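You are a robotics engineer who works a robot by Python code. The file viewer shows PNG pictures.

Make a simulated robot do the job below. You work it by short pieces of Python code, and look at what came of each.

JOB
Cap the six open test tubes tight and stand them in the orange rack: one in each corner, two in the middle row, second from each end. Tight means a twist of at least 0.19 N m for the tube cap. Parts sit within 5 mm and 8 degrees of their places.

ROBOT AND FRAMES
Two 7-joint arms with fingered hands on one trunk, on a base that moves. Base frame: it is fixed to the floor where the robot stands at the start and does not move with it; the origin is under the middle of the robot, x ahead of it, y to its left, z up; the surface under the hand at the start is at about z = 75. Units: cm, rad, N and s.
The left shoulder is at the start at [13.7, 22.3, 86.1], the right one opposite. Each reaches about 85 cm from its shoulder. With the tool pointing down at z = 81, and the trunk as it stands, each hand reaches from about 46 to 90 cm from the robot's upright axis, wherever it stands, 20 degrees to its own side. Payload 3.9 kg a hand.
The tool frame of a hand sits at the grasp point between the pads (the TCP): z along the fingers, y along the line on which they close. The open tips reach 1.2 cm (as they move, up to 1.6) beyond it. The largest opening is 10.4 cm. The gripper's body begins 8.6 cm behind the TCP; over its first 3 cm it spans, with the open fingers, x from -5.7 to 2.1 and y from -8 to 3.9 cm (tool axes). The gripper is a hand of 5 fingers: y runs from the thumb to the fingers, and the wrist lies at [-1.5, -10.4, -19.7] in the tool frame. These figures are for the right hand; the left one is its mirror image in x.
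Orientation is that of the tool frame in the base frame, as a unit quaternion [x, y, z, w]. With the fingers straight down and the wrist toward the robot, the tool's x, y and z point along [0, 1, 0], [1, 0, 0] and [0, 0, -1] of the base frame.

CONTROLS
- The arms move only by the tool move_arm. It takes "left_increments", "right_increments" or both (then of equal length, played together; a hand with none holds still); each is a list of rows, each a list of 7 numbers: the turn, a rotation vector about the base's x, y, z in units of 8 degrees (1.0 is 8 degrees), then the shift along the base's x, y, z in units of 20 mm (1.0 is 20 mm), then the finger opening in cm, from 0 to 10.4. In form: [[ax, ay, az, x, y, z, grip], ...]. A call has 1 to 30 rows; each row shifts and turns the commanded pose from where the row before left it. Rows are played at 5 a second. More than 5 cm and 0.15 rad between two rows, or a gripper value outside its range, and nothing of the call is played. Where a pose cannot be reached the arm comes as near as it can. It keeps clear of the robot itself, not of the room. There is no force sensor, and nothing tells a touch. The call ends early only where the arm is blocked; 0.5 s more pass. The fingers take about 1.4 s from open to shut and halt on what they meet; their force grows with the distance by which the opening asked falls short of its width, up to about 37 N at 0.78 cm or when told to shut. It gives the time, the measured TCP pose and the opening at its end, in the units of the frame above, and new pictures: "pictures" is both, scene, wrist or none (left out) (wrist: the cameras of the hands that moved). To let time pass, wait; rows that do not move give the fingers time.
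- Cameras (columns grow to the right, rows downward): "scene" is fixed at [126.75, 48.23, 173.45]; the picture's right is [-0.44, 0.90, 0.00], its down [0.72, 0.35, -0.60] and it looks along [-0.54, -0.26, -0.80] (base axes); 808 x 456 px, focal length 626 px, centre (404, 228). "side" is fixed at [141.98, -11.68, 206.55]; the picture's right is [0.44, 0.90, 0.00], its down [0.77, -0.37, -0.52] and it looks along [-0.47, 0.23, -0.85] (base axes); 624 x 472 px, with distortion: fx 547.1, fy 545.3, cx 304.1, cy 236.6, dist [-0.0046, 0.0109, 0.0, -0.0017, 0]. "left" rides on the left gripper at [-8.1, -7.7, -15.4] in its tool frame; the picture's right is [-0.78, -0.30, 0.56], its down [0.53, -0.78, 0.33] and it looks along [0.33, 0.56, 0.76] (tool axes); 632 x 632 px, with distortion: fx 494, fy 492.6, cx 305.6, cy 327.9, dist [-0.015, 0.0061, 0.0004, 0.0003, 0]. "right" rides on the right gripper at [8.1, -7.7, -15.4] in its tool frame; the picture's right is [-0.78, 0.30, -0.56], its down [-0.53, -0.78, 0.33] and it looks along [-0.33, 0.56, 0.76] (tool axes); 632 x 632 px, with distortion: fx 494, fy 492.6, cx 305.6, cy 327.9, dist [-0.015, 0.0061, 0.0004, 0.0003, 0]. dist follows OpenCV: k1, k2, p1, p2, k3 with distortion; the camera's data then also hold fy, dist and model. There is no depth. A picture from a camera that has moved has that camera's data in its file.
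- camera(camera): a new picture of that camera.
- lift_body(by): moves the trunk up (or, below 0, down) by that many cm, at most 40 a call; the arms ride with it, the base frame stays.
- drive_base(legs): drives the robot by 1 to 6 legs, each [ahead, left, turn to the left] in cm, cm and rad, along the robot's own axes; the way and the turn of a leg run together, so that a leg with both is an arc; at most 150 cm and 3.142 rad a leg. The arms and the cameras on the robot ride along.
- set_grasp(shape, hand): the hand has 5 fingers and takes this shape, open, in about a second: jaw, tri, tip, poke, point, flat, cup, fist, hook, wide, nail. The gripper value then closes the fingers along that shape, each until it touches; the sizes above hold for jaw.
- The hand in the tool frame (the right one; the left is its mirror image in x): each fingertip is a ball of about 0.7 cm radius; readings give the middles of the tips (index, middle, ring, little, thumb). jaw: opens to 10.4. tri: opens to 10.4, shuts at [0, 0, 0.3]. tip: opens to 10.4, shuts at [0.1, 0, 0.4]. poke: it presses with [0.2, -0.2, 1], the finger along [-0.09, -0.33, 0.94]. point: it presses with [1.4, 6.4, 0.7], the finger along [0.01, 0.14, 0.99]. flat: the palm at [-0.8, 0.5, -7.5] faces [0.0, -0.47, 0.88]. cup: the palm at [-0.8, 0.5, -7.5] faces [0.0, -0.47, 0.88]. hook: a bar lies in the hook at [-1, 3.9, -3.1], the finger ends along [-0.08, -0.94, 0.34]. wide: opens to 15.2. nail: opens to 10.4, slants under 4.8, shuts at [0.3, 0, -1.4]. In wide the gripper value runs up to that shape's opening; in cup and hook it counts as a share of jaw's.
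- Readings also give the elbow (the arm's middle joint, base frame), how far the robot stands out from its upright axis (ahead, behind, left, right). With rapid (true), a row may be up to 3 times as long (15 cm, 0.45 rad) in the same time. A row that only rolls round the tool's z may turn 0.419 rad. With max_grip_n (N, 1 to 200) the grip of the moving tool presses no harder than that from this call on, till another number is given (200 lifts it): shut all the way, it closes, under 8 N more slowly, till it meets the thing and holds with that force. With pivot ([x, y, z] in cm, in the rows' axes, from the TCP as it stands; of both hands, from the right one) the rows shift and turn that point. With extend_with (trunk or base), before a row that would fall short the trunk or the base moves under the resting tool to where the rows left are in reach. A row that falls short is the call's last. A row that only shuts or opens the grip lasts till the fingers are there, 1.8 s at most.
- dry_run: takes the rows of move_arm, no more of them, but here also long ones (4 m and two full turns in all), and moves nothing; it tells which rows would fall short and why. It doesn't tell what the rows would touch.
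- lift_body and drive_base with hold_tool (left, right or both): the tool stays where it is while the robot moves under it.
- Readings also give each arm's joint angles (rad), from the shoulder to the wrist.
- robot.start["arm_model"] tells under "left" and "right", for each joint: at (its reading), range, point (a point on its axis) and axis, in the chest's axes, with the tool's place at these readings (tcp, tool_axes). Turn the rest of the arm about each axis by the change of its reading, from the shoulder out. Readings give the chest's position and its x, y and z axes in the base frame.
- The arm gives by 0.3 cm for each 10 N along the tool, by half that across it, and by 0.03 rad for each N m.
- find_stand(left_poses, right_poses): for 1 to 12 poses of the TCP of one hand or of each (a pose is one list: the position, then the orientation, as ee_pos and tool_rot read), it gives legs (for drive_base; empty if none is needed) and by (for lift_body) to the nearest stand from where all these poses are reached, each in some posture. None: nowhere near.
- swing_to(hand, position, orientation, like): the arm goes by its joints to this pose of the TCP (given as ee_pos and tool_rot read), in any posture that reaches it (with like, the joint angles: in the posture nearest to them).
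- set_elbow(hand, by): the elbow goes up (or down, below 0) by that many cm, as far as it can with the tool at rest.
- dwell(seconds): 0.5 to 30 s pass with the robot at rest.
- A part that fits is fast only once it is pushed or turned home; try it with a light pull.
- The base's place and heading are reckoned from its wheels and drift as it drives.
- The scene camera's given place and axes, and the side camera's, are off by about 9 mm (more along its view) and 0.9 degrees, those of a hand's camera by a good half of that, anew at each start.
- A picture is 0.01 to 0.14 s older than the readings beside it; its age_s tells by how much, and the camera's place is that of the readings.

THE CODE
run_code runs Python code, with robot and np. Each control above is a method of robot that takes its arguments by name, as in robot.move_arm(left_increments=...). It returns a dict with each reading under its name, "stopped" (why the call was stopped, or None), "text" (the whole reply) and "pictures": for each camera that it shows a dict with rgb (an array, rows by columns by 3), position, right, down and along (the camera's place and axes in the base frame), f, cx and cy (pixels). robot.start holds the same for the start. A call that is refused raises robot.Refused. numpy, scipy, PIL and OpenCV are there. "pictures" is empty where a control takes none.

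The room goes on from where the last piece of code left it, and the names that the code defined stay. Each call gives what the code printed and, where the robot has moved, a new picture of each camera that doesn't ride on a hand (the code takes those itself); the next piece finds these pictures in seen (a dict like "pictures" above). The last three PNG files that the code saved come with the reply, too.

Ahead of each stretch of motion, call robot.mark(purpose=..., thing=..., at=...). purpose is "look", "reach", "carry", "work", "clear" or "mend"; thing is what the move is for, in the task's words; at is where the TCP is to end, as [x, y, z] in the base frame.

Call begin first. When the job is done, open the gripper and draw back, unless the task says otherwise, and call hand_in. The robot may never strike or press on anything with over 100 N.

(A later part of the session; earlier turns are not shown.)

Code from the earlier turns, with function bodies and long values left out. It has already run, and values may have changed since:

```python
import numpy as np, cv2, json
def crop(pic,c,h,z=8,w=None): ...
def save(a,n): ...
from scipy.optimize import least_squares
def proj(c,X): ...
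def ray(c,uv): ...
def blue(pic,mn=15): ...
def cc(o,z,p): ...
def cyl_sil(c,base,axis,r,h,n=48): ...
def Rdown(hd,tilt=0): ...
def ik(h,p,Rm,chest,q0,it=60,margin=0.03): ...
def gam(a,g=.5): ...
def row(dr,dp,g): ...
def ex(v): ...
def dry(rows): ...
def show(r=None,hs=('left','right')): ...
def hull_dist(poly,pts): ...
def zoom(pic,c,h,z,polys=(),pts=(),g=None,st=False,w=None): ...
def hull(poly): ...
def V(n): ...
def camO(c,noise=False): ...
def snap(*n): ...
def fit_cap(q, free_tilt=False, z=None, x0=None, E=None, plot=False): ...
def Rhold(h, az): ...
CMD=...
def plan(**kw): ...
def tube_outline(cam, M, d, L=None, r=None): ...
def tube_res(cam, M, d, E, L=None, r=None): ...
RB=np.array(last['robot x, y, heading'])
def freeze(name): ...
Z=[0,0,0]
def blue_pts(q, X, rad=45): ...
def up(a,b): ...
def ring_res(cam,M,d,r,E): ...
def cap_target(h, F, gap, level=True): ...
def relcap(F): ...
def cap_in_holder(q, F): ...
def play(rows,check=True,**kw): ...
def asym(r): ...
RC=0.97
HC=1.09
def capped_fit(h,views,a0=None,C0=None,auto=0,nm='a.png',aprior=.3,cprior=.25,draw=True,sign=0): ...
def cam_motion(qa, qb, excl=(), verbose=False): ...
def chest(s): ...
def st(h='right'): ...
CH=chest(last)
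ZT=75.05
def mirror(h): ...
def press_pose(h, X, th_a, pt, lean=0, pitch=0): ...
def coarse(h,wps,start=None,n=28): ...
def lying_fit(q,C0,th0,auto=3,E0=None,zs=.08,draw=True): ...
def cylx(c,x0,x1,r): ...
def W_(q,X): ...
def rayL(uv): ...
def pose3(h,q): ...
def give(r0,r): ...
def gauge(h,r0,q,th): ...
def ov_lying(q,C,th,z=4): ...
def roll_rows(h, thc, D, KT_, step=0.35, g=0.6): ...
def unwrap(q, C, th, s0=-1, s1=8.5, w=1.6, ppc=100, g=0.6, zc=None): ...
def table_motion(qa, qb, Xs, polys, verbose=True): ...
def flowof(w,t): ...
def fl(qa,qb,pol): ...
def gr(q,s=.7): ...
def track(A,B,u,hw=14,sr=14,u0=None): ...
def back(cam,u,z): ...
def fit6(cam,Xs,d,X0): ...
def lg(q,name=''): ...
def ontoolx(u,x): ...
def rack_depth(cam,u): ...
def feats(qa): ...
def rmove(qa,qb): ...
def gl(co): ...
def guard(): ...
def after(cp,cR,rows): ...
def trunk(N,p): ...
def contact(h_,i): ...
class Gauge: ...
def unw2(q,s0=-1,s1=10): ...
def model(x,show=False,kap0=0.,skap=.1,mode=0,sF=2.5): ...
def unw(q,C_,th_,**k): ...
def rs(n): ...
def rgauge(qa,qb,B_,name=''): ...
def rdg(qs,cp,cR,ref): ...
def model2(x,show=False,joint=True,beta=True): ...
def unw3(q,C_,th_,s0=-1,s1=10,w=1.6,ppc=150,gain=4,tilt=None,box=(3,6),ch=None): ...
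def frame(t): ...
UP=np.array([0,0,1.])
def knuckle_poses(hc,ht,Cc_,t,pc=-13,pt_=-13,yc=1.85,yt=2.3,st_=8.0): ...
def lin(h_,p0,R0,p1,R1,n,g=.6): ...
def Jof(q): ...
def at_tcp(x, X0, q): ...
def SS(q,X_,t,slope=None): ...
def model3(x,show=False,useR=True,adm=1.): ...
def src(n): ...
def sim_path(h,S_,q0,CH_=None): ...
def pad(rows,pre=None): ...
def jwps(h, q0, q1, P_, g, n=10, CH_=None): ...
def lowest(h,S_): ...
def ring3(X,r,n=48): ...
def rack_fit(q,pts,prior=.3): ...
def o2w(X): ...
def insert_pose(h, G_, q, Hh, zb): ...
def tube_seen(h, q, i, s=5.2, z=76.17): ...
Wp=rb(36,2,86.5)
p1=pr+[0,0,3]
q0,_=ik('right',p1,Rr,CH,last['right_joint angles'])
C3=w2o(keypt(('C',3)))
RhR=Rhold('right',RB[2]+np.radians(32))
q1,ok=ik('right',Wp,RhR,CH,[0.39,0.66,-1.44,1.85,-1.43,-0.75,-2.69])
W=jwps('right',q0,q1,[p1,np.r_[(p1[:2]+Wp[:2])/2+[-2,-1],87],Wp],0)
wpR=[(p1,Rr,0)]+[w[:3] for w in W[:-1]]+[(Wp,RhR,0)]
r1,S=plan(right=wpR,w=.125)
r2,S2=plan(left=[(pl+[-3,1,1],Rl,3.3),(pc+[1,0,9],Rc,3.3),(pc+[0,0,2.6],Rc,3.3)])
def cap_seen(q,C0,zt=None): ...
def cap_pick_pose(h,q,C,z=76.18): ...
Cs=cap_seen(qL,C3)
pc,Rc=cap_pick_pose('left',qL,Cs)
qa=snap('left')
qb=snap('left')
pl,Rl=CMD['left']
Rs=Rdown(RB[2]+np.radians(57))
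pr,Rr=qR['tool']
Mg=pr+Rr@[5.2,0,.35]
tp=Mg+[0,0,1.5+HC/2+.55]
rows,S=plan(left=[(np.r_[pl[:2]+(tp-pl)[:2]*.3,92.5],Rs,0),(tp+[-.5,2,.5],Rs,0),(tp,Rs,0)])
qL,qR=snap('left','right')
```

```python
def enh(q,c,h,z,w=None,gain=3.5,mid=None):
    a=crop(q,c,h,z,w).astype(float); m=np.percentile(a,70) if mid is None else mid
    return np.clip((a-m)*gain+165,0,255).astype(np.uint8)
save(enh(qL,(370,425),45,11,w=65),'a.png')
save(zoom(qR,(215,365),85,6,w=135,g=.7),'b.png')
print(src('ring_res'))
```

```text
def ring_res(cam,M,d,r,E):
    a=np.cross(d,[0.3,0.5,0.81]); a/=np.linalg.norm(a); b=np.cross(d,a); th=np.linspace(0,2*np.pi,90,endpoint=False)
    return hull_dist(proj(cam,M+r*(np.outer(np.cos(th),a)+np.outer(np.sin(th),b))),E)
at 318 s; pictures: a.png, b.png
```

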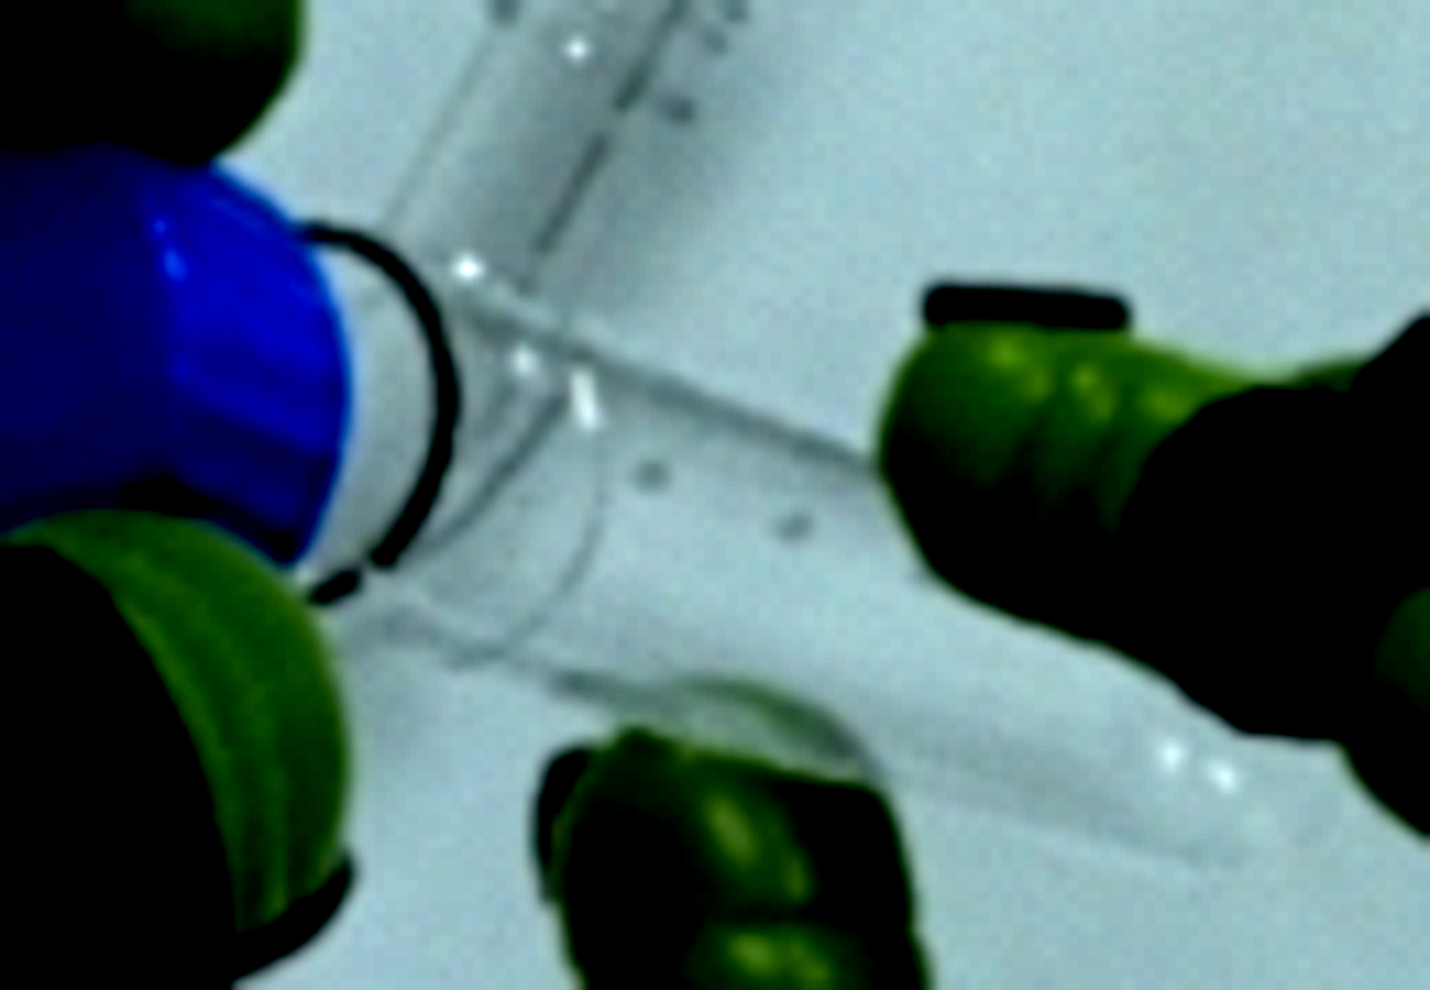

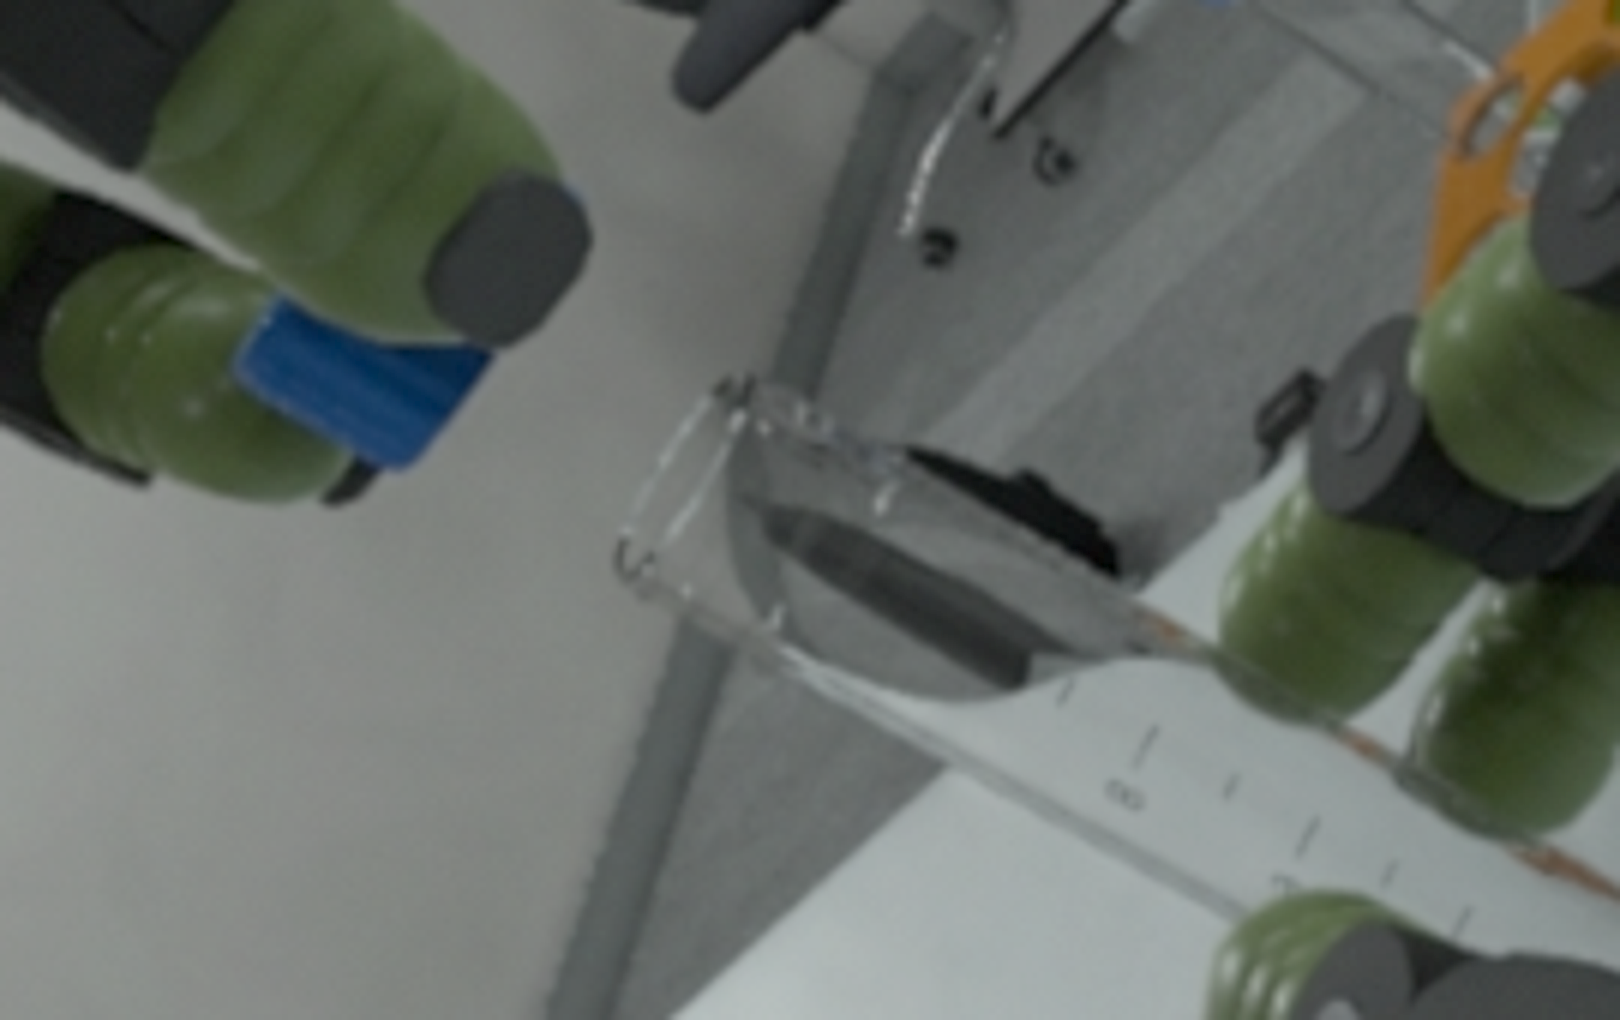

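```python
def pair2(qt,qc,mt=None,Et=None,Ec=None,Rt=None,Rc_=None,mc=None,M0=None,d0=None,dprior=.1,Cc0=(0,.03,.55),cprior=.3,aprior=.08,rr=.71,nm='a.png',Bt=None):
    # qt: tube hand's picture, qc: cap hand's picture; mt/mc mouth centre, Rt/Rc_ rim pixels, Et/Ec tube edge pixels
    pt_,Rt_=qt['tool']; pc,Rc=qc['tool']; ct=camO(qt); cc0=camO(qc)
    M0=pt_+[0,0,5.2]+Rt_[:,2]*.35 if M0 is None else M0; d0=UP*1. if d0 is None else d0; C0=pc+Rc@np.array(Cc0); a0=-Rc[:,2]
    Bt=blue_pts(qt,C0,55) if Bt is None else np.array(Bt); Bc=blue_pts(qc,C0)
    def un(x):
        c2=dict(cc0); Rn=ex(x[13:16]); c2['position']=pc+Rn@(cc0['position']-pc)+x[10:13]
        for k in('right','down','along'): c2[k]=Rn@cc0[k]
        return x[:3],up(*x[3:5]),x[5:8],up(*x[8:10]),c2
    sil=lambda cam,C,a:cyl_sil(cam,C-a*HC/2,a,RC,HC)
    def f(x):
        M,d,C,a,c2=un(x); r=[x[10:13]/.1,x[13:16]/.003,(M-M0)/1.,(x[3:5]-d0[:2]/d0[2])/dprior,(C-x[10:13]-C0)/cprior,(x[8:10]-a0[:2]/a0[2])/aprior,x[16:]/.35]
        for cam,m,E,B,Rg_,dl in((ct,mt,Et,Bt,Rt,x[16]),(c2,mc,Ec,Bc,Rc_,x[17])):
            if m is not None: r.append((proj(cam,M)[0]-m)/.5)
            if E is not None and len(E): r.append(tube_res(cam,M,d,np.array(E),r=.775)/.7)
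            if Rg_ is not None: r.append(ring_res(cam,M,d,rr,np.array(Rg_))/.6)
            if len(B): r.append(asym((hull_dist(sil(cam,C,a),B)-dl)/.5)*.5)
        return np.concatenate(r)
    s=least_squares(f,np.r_[M0,d0[:2]/d0[2],C0,a0[:2]/a0[2],np.zeros(8)],loss='soft_l1',f_scale=2,x_scale=np.r_[[.1]*3,.02,.02,[.1]*3,.02,.02,[.1]*3,[.003]*3,.3,.3])
    M,d,C,a,c2=un(s.x); Cv=np.linalg.inv(s.jac.T@s.jac); sd=np.sqrt(np.diag(Cv)); J=np.zeros((3,18)); J[:,:3]=-np.eye(3); J[:,5:8]=np.eye(3)
    o=dict(M=M,d=d,C=C,a=a,ct=ct,cc=c2,Mt=Rt_.T@(M-pt_),dt=Rt_.T@d,Cc=Rc.T@(C-pc-s.x[10:13]),ac=Rc.T@a,off=s.x[10:13])
    print('mouth',M,'d',d,'| in hand',o['Mt'],o['dt'],'\ncap',C,'a',a,sd[8:10],'| in hand',o['Cc'],o['ac'],'\noffset',s.x[10:],'rel sd',np.sqrt(np.diag(J@Cv@J.T)),'cost %.1f/%d'%(s.cost,len(s.fun)))
    ims=[]
    for q,cam,m,E,B,Rg_ in((qt,ct,mt,Et,Bt,Rt),(qc,c2,mc,Ec,Bc,Rc_)):
        u=proj(cam,[M-d*2,M+d*.5,C]); cen=(u.min(0)+u.max(0))/2; hw=int(max(np.abs(u-cen).max()+45,75)); z=max(2,min(6,int(470/hw)))
        im=zoom(q,cen,hw,z,list(tube_outline(cam,M,d))+[hull(sil(cam,C,a))],list(B)+([] if E is None else list(E))+([] if m is None else [m])+([] if Rg_ is None else list(Rg_)),g=.7)
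        ims.append(cv2.resize(im,(900,900),interpolation=cv2.INTER_AREA if im.shape[0]>900 else cv2.INTER_CUBIC))
    save(np.hstack(ims),nm); relcap(o)
    return o
R_=lambda p:cc((80,280),6,p); L_=lambda p:cc((305,380),11,p)
F=pair2(qR,qL,R_((682,473)),[R_(p) for p in[(1150,604),(1370,735),(1600,873),(850,718),(1000,800),(1220,922)]],[L_(p) for p in[(640,370),(860,452),(570,697),(1200,868)]],
   Rc_=[L_(p) for p in[(305,233),(360,243),(410,288),(440,350),(448,410),(437,480),(405,535),(382,560),(345,587),(320,597)]])
```

```text
mouth [63.76 22.03 91.76] d [-0.02  0.    1.  ] | in hand [ 5.13 -0.17  0.73] [ 1.   -0.02 -0.01] 
cap [63.7  21.72 93.77] a [0.02 0.02 1.  ] [0.03 0.04] | in hand [0.14 0.09 0.77] [-0.02  0.02 -1.  ] 
offset [-0.05 -0.04  0.02 -0.   -0.   -0.    0.04 -0.03] rel sd [0.02 0.03 0.04] cost 18.7/99
rim gap 1.47 lateral [-0.04 -0.32 -0.  ] tilt deg 2.8
at 318 s; pictures: a.png
```

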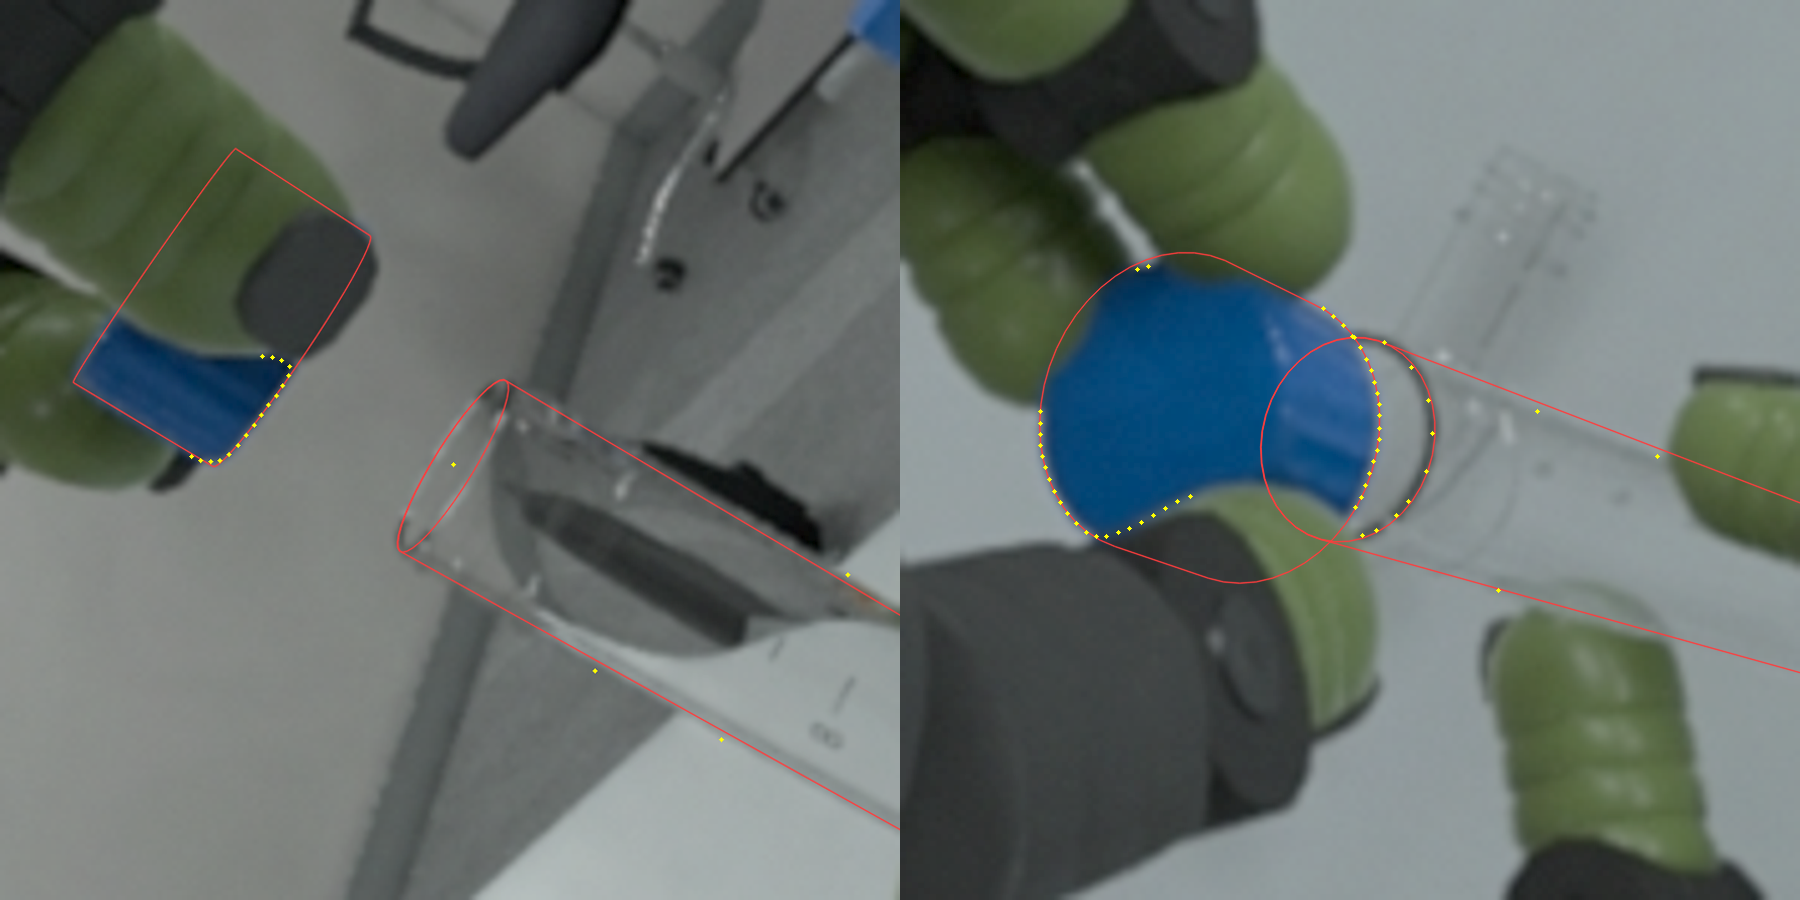

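```python
F['a']=(F['a']+-qL['tool'][1][:,2])/2; F['a']/=np.linalg.norm(F['a'])
tp,tR=cap_target('left',F,0.35); print(tp,tR[:,2])
rows,S=plan(v=.7,left=[(tp,tR,0)]); play(rows,free=False)
qL,qR=snap('left','right'); st('left'); st('right')
save(np.hstack([zoom(qR,(185,350),60,8,g=.7),enh(qL,(335,410),60,8,gain=2.2)]),'b.png')
```

```text
[63.9  21.97 93.43] [ 0.03  0.01 -1.  ]
   left err [-0.11 -0.07 -0.17] [-0.   -0.01 -0.  ]
   left w 1.02 I [-0.99, 1.04, 0.4] M [0.77, 1.2, 0.24] T [0.06, -1.55, 0.22]
   right w 0.98 I [0.92, 1.1, 0.41] M [-0.87, 1.09, 0.36] T [-0.03, -1.28, 0.25]
at 319 s; pictures: scene, side, b.png
```

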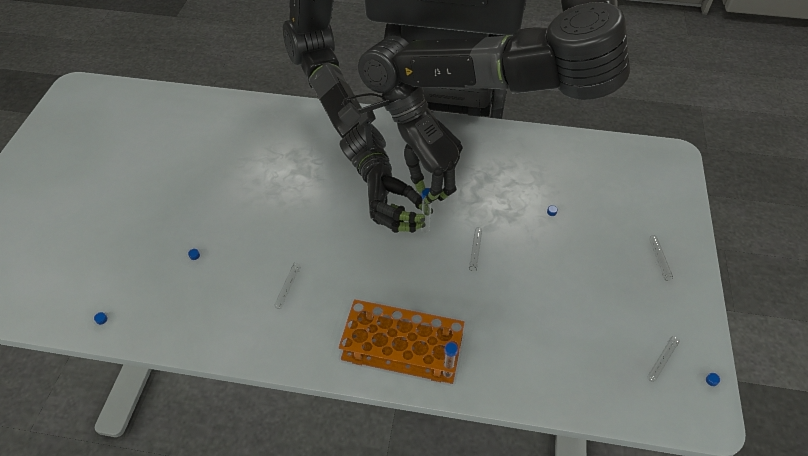

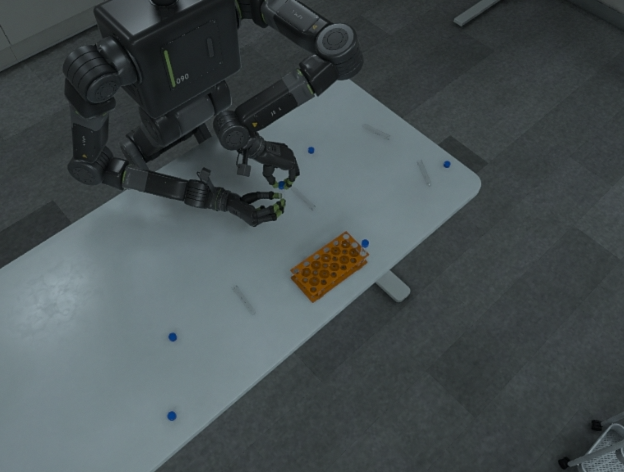

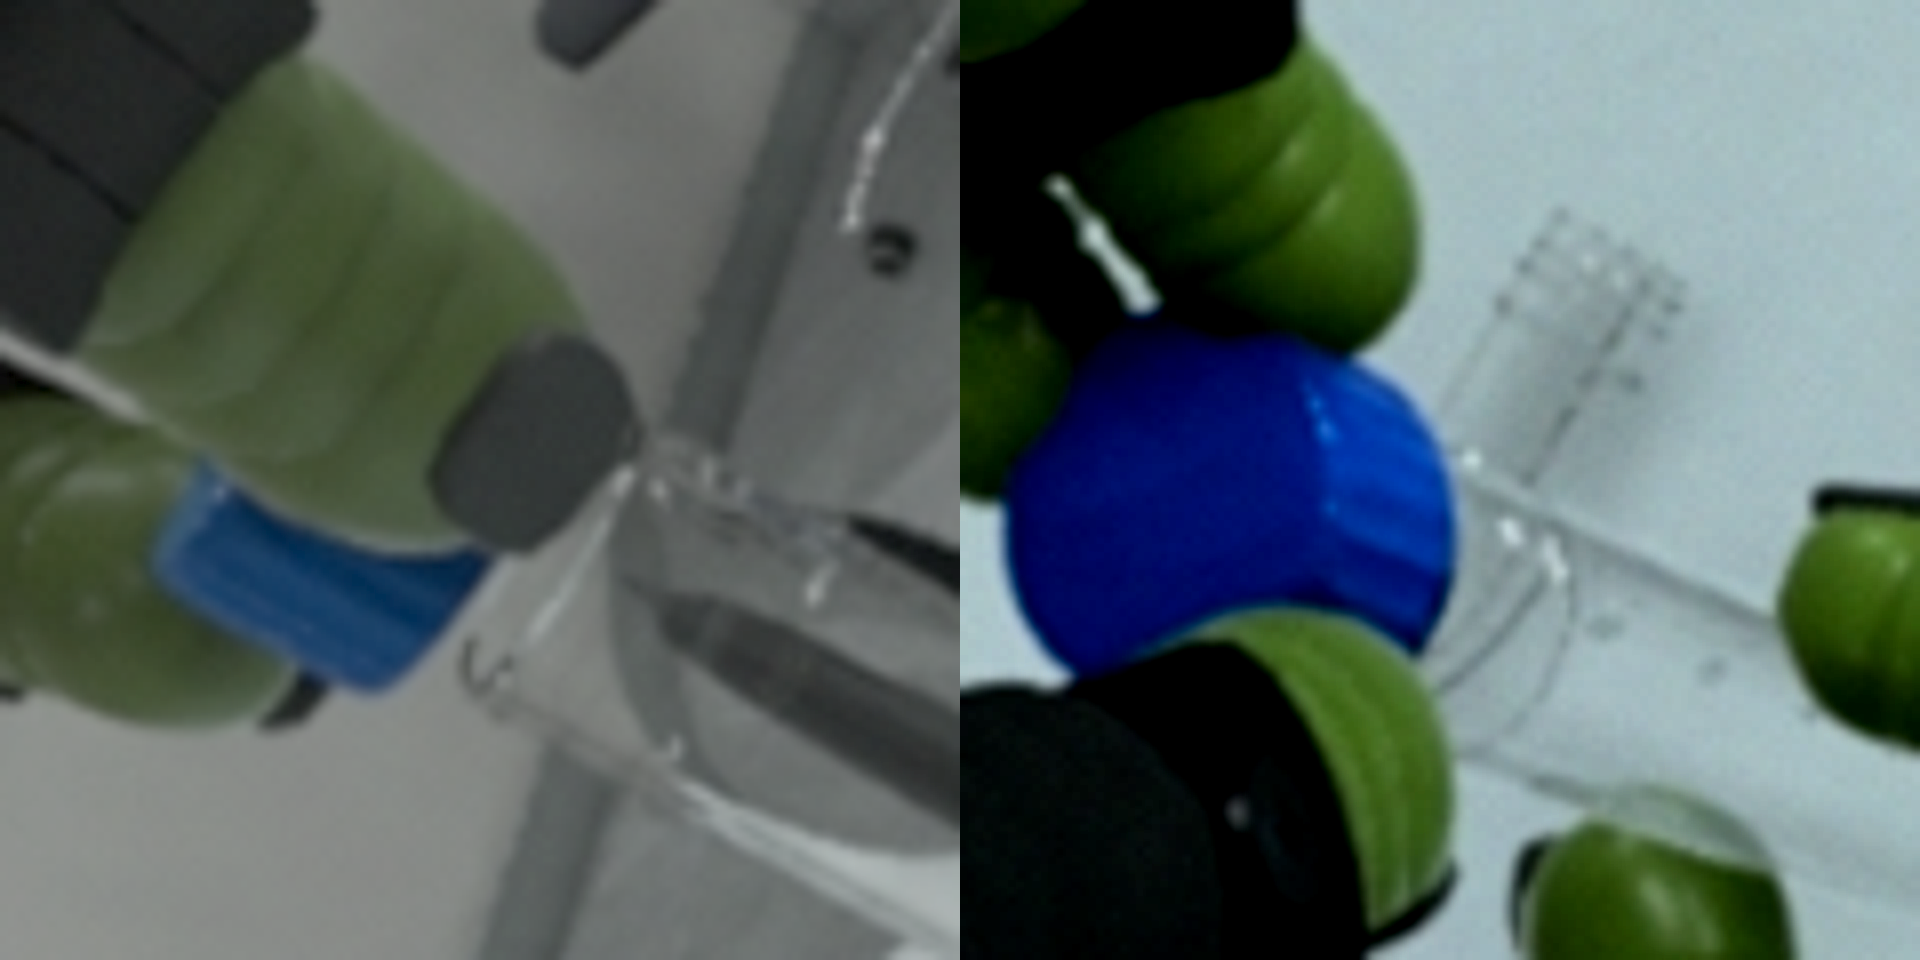

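```python
R2_=lambda p:cc((125,290),8,p); L2_=lambda p:cc((275,350),8,(p[0]-960,p[1]))
Et=[R_(p) for p in[(1150,604),(1370,735),(1600,873),(850,718),(1000,800),(1220,922)]]
Bt=list(blue_pts(qR,qL['tool'][0]+qL['tool'][1]@F['Cc'],55))+[R2_(p) for p in[(152,560),(165,520),(195,468),(200,605),(280,652)]]
F1=pair2(qR,qL,R_((682,473)),Et,[L2_(p) for p in[(1600,535),(1760,613),(1560,797)]],M0=F['M'],d0=F['d'],dprior=.015,Cc0=F['Cc'],cprior=.12,Bt=Bt)
```

```text
mouth [63.74 21.99 91.77] d [-0.02  0.01  1.  ] | in hand [ 5.14 -0.19  0.69] [ 1.   -0.02  0.  ] 
cap [63.76 22.09 92.66] a [-0.01 -0.01  1.  ] [0.03 0.03] | in hand [0.13 0.08 0.76] [-0.03  0.01 -1.  ] 
offset [-0.03 -0.02  0.09 -0.   -0.    0.    0.03 -0.1 ] rel sd [0.03 0.06 0.03] cost 12.4/93
rim gap 0.35 lateral [ 0.03  0.11 -0.  ] tilt deg 0.9
at 319 s; pictures: a.png
```

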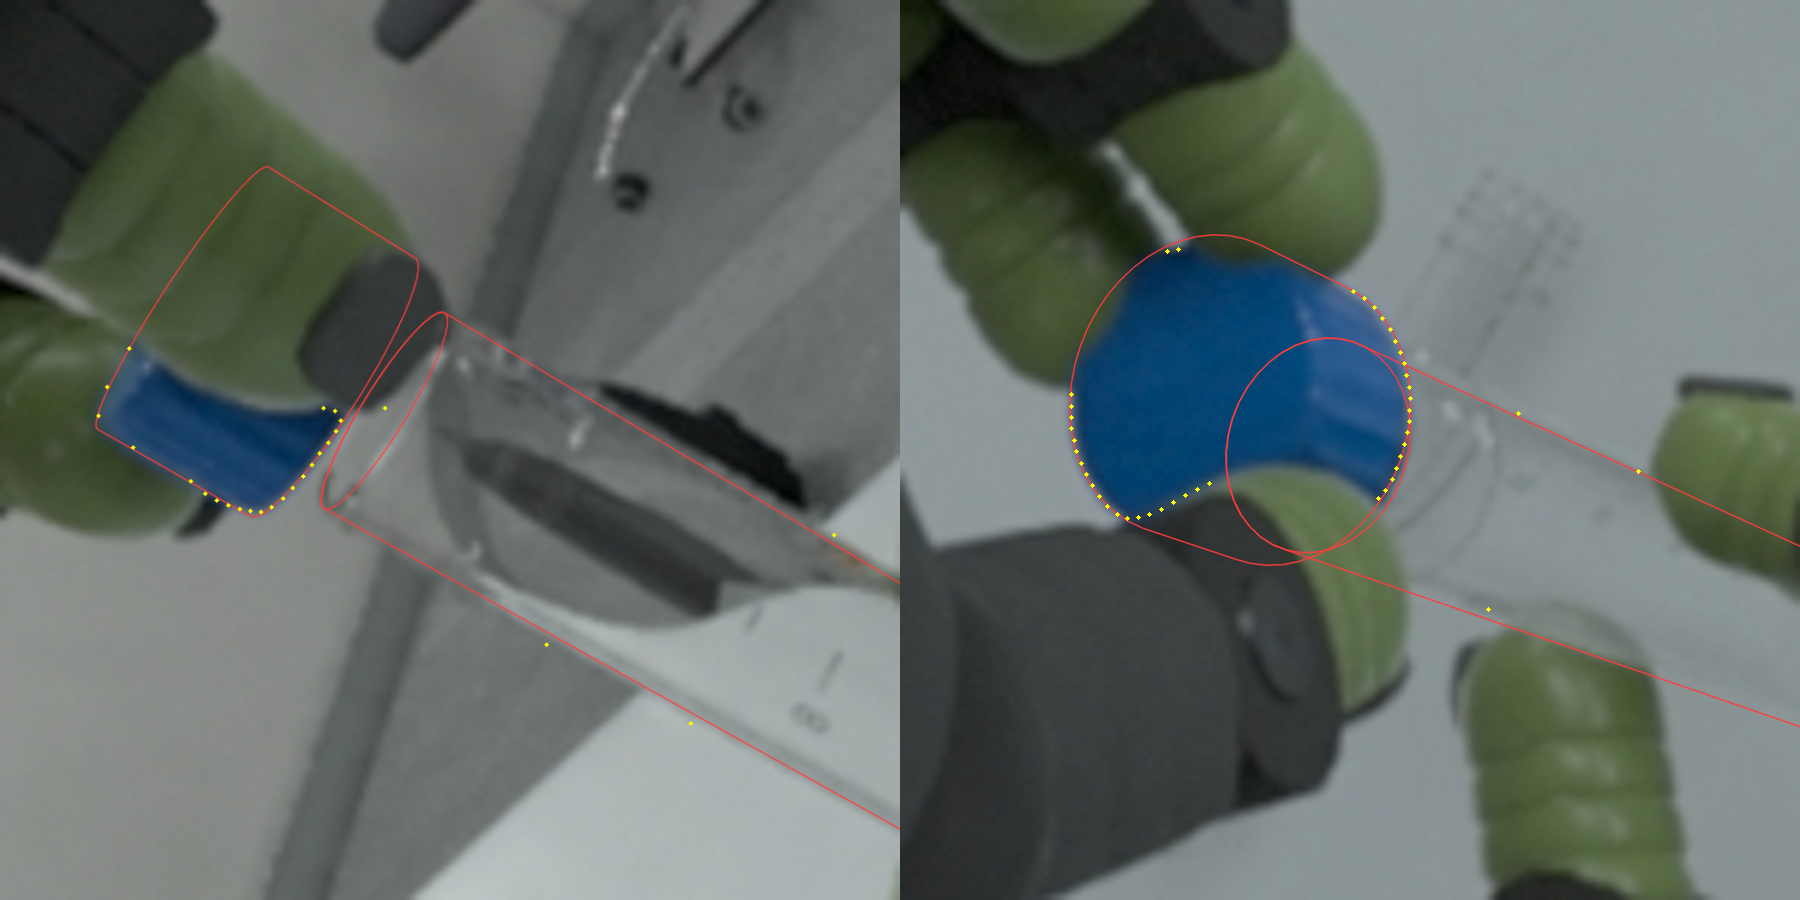

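```python
F=F1; F['C']=F['C']-np.array([.01,.04,0])
t1,R1=cap_target('left',F,0.15,False); t2,R2=cap_target('left',F,-0.76,False); p,Rm=CMD['left']
play({'left':[row(Z,t1-p,0)]+[row(Z,(t2-t1)/3,0)]*3},free=False)
q0R=qR; qL,qR=snap('left','right'); st('left'); st('right')
print(cam_motion(q0R,qR),cap_in_holder(qR,F))
save(np.hstack([zoom(qR,(215,370),75,6,tube_outline(camO(qR),qR['tool'][0]+qR['tool'][1]@F['Mt'],qR['tool'][1]@F['dt']),g=.7),enh(qL,(335,410),75,6,gain=2.2)]),'b.png')
def screw2(hc,ht,F,dc,dt_,drop,w=.145):
    # cap hand turns dc degrees clockwise, holder turns the tube dt_ degrees the other way; both about the tube's axis
    pc_,Rc_=CMD[hc]; pv=pc_+Rc_@F['Cc']; ph,Rh_=CMD[ht]; pvh=ph+Rh_@F['Mt']; d=F['d']
    n=int(np.ceil(np.radians(abs(dc))/w))+1; sp=np.ones(n); sp[0]=sp[-1]=.5; sp/=sp.sum(); A=[];B=[]
    for s_ in sp:
        v=-d*np.radians(dc)*s_; p2=pv+ex(v)@(pc_-pv)-d*drop*s_; pv=pv-d*drop*s_; A.append(row(v,p2-pc_,0)); pc_=p2
        v=d*np.radians(dt_)*s_; p2=pvh+ex(v)@(ph-pvh); B.append(row(v,p2-ph,0)); ph=p2
    return {hc:A,ht:B} if dt_ else {hc:A}
for dc,dt_ in((300,0),(310,0),(300,40),(310,55)): print(dc,dt_,dry(screw2('left','right',F,dc,dt_,.25))[:260])
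```

```text
left err [-0.02 -0.02  0.05] [ 0.   -0.01 -0.  ]
   left w 1.03 I [-0.99, 1.04, 0.4] M [0.93, 1.21, 0.33] T [0.14, -1.44, 0.34]
   right w 0.98 I [0.92, 1.1, 0.41] M [-0.87, 1.09, 0.36] T [-0.03, -1.28, 0.25]
[-1.26  1.01  0.02 -0.18 -0.19 -0.61] [-0.58 -0.07]
300 0 every row is in reach
310 0 every row is in reach
300 40 every row is in reach
310 55 every row is in reach
at 320 s; pictures: scene, side, b.png
```

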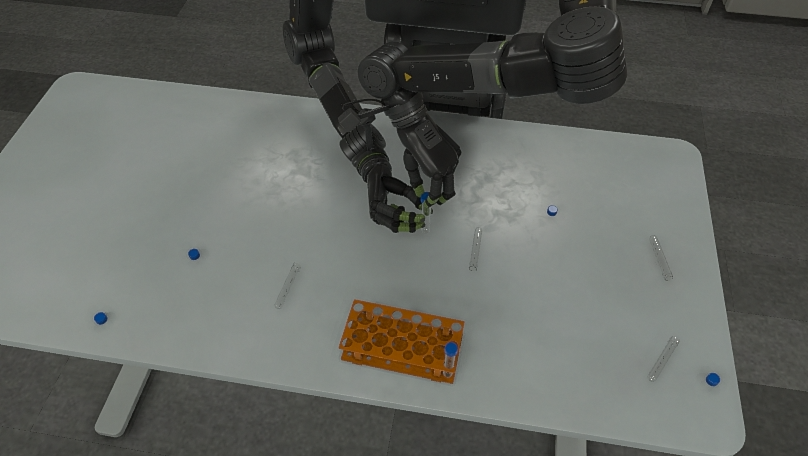

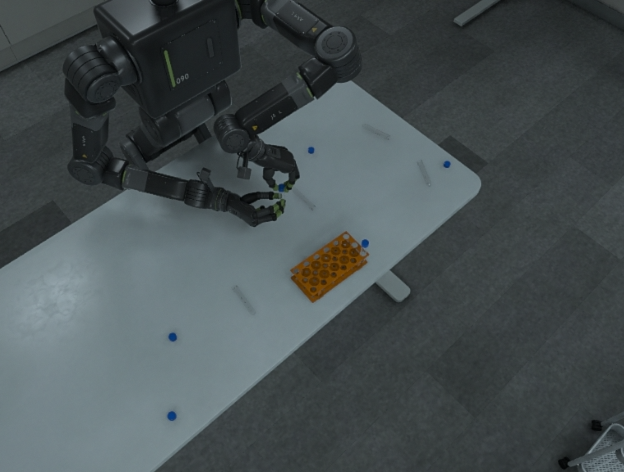

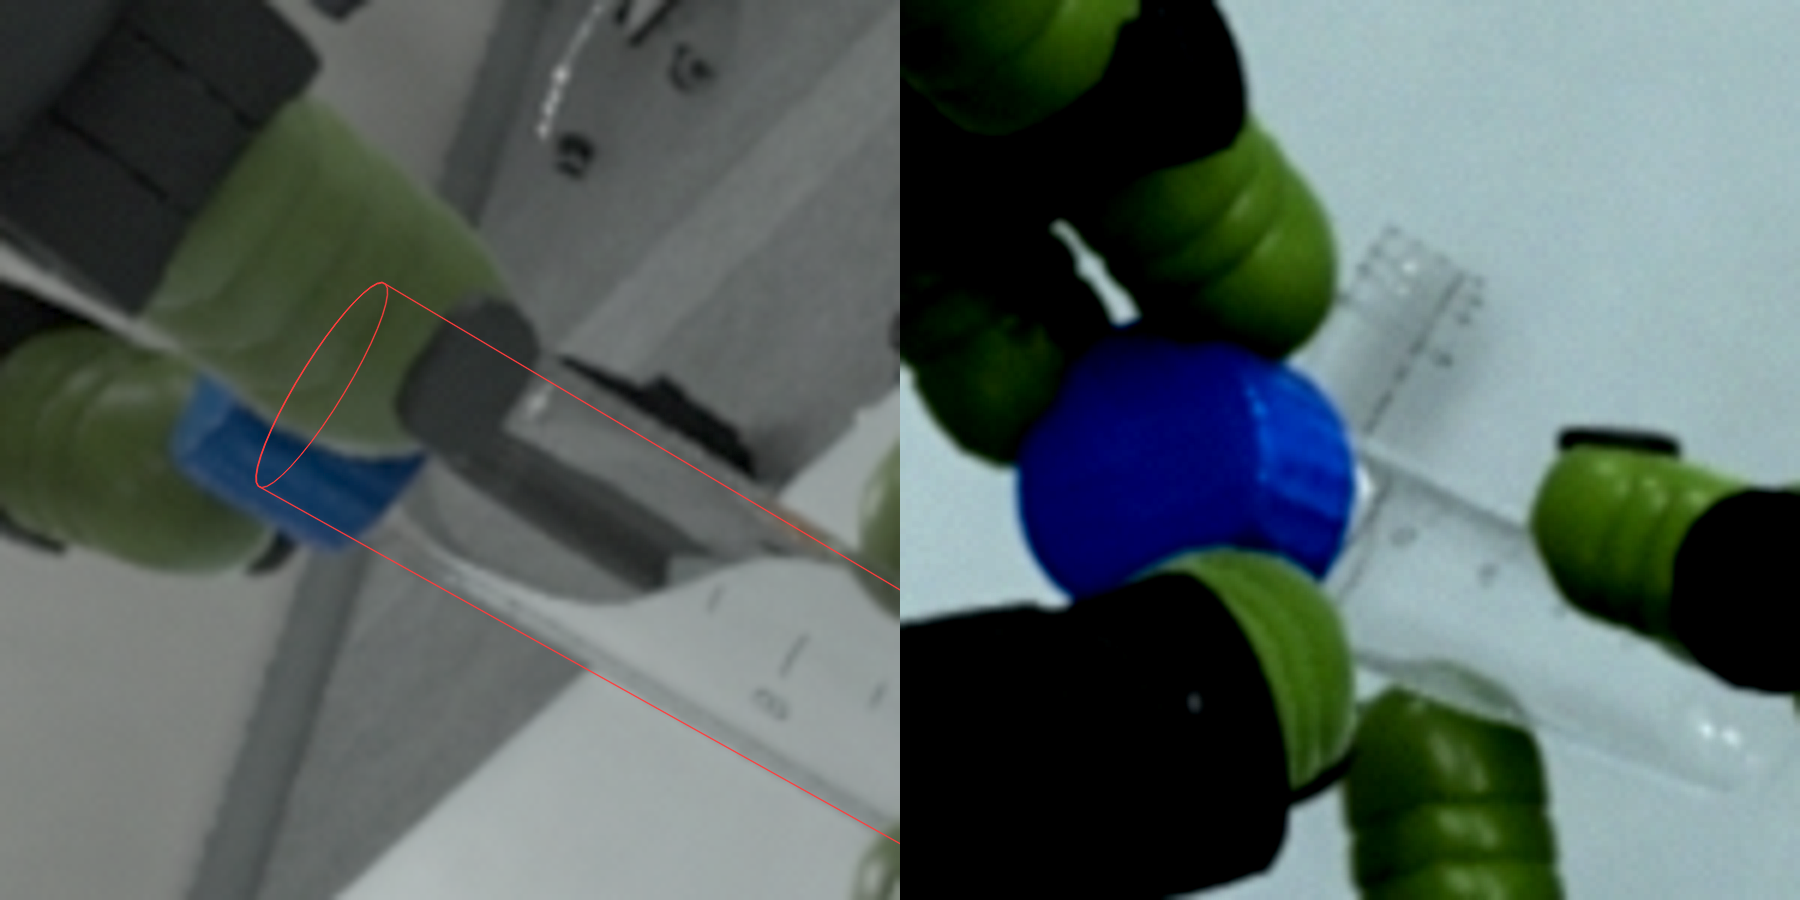

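```python
robot.mark(purpose='work',thing='screw the second cap on',at=[float(v) for v in CMD['left'][0]])
QH=[qR]; TOT=0
def screw_step(hc,ht,deg,fr=.15,pitch=.27):
    global TOT
    play(screw2(hc,ht,F,deg*(1-fr),deg*fr,deg/360*pitch),free=False); TOT+=deg
    q=snap(ht); QH.append(q); s=q['state']
    print(TOT,'gap',cap_in_holder(q,F),'w',s[ht+'_grip_width'],s[hc+'_grip_width'],'tips',[s[ht+'_fingertips'][k] for k in(0,1,4)])
    return q
def holder_view(q,z=4):
    h=q['name']; p,Rm=q['tool']; cam=camO(q); c=proj(cam,p+Rm@(F['Mt']-F['dt']*2.3))[0]
    return zoom(q,c,80,z,tube_outline(cam,p+Rm@F['Mt'],Rm@F['dt'],r=.78),g=.7,w=110)
screw_step('left','right',160)
save(np.hstack([holder_view(q) for q in QH[-2:]]),'a.png')
```

```text
left err [-0.03  0.08 -0.13] [-0.  0.  0.]
   right err [ 0.14 -0.12 -0.14] [0. 0. 0.]
160 gap [-1.26  0.19] w 0.33 1.03 tips [[0.85, 0.46, 0.47], [-0.88, 0.5, 0.24], [0.04, -0.59, 0.07]]
at 324 s; pictures: scene, side, a.png
```

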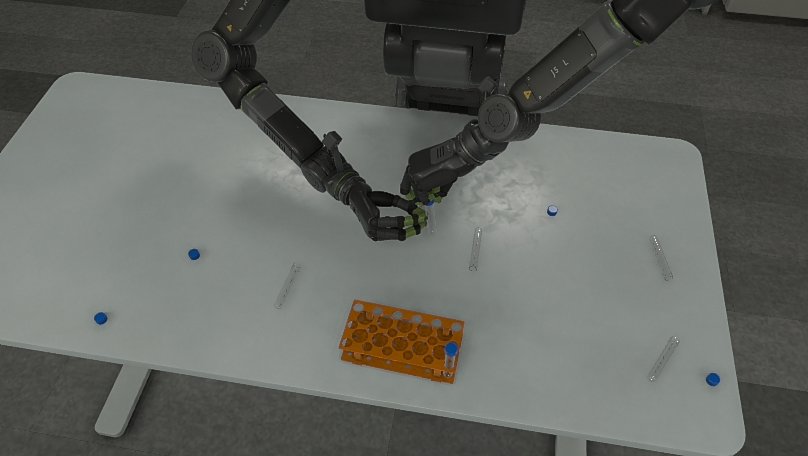

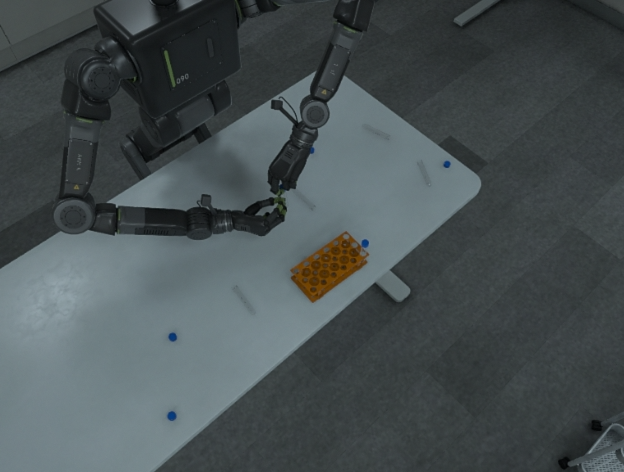

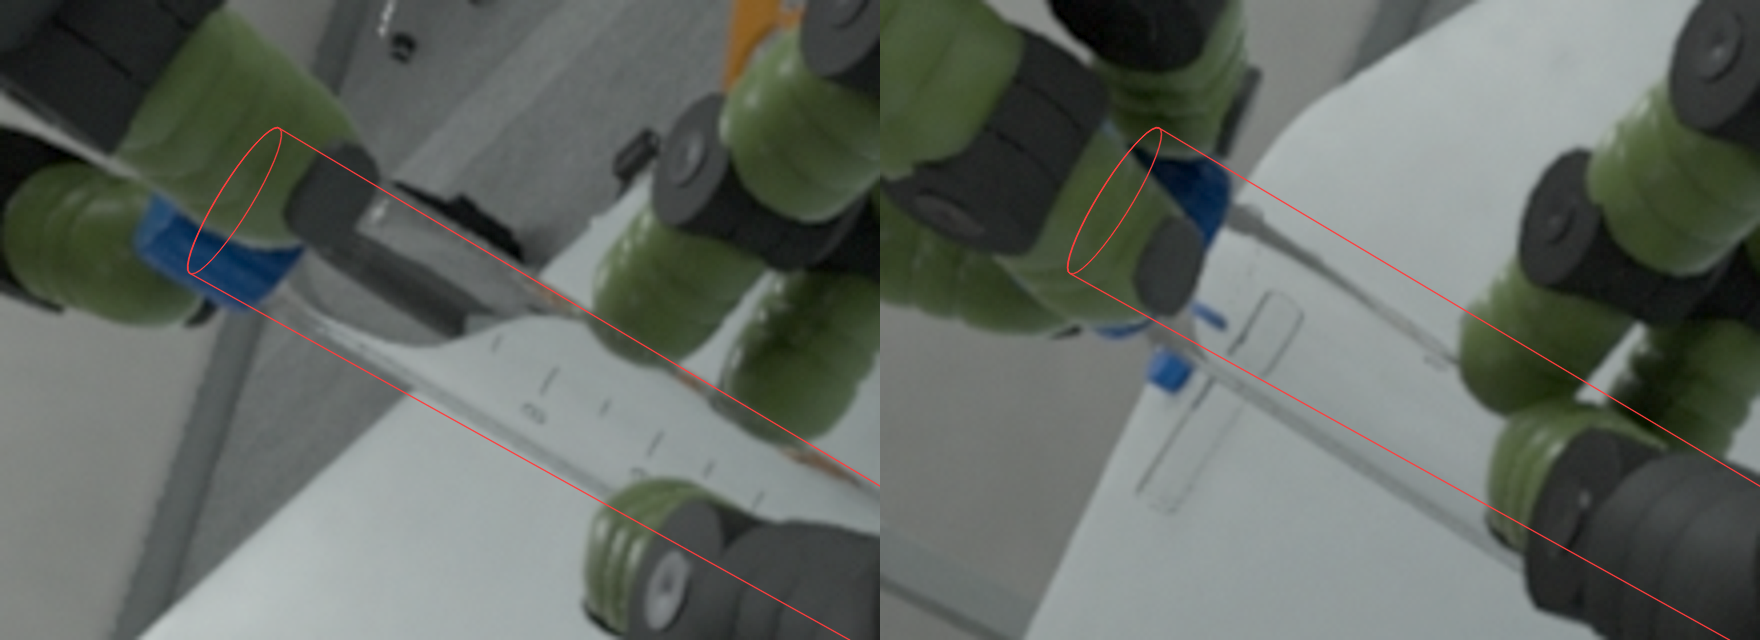

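```python
qL,qR=snap('left','right'); show()
save(np.hstack([zoom(qR,(245,385),95,5,g=.7,w=105),enh(qL,(345,430),95,5,gain=2.,w=95)]),'b.png')
GL=capped_fit('left',[(qL,None),(qR,None)],a0=[0,0,1],C0=F['Cc'],cprior=.12,aprior=.08,auto=2)
pr,Rr=qR['tool']; print('cap in right',Rr.T@(GL['C']-pr-GL['off']),Rr.T@GL['a'])
```

```text
t 324.2 stopped None chest [27.26, 9.69, 121.14]
left [63.64 22.13 92.07] x [0.9  0.43 0.  ] z [ 0.02 -0.03 -1.  ] hd -64.2 w 1.03 
   q [2.1, 0.335, -2.562, 2.046, 0.761, 0.017, 0.983] elb [49.78, 48.97, 135.07] 
   tips [[-0.99, 1.04, 0.4], [0.93, 1.21, 0.33], [2.51, -0.4, -6.65], [3.67, -0.6, -7.06], [0.14, -1.44, 0.34]]
right [64.24 21.24 86.43] x [0.   0.01 1.  ] z [-0.31  0.95 -0.01] hd 17.8 w 0.33 
   q [0.353, 0.698, -1.187, 1.726, -2.421, -0.321, -1.688] elb [51.32, -27.49, 96.56] 
   tips [[0.85, 0.46, 0.47], [-0.88, 0.5, 0.24], [-2.54, -0.48, -6.2], [-3.62, -0.66, -6.76], [0.04, -0.59, 0.07]]
cap in hand [0.16 0.12 0.86] axis in hand [ 0.03 -0.09  1.  ] sd [0.05 0.05 0.1  0.   0.01] 
  C [63.82 22.14 91.31] a [-0.   -0.06  1.  ] (3.7 deg off vertical) bottom [63.83 22.75 81.93] off [0.14 0.06 0.38 0.05 0.35] cost 28.0/96
cap in right [ 4.47 -0.33  0.92] [ 1.   -0.03 -0.07]
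at 324 s; pictures: b.png, a.png
```

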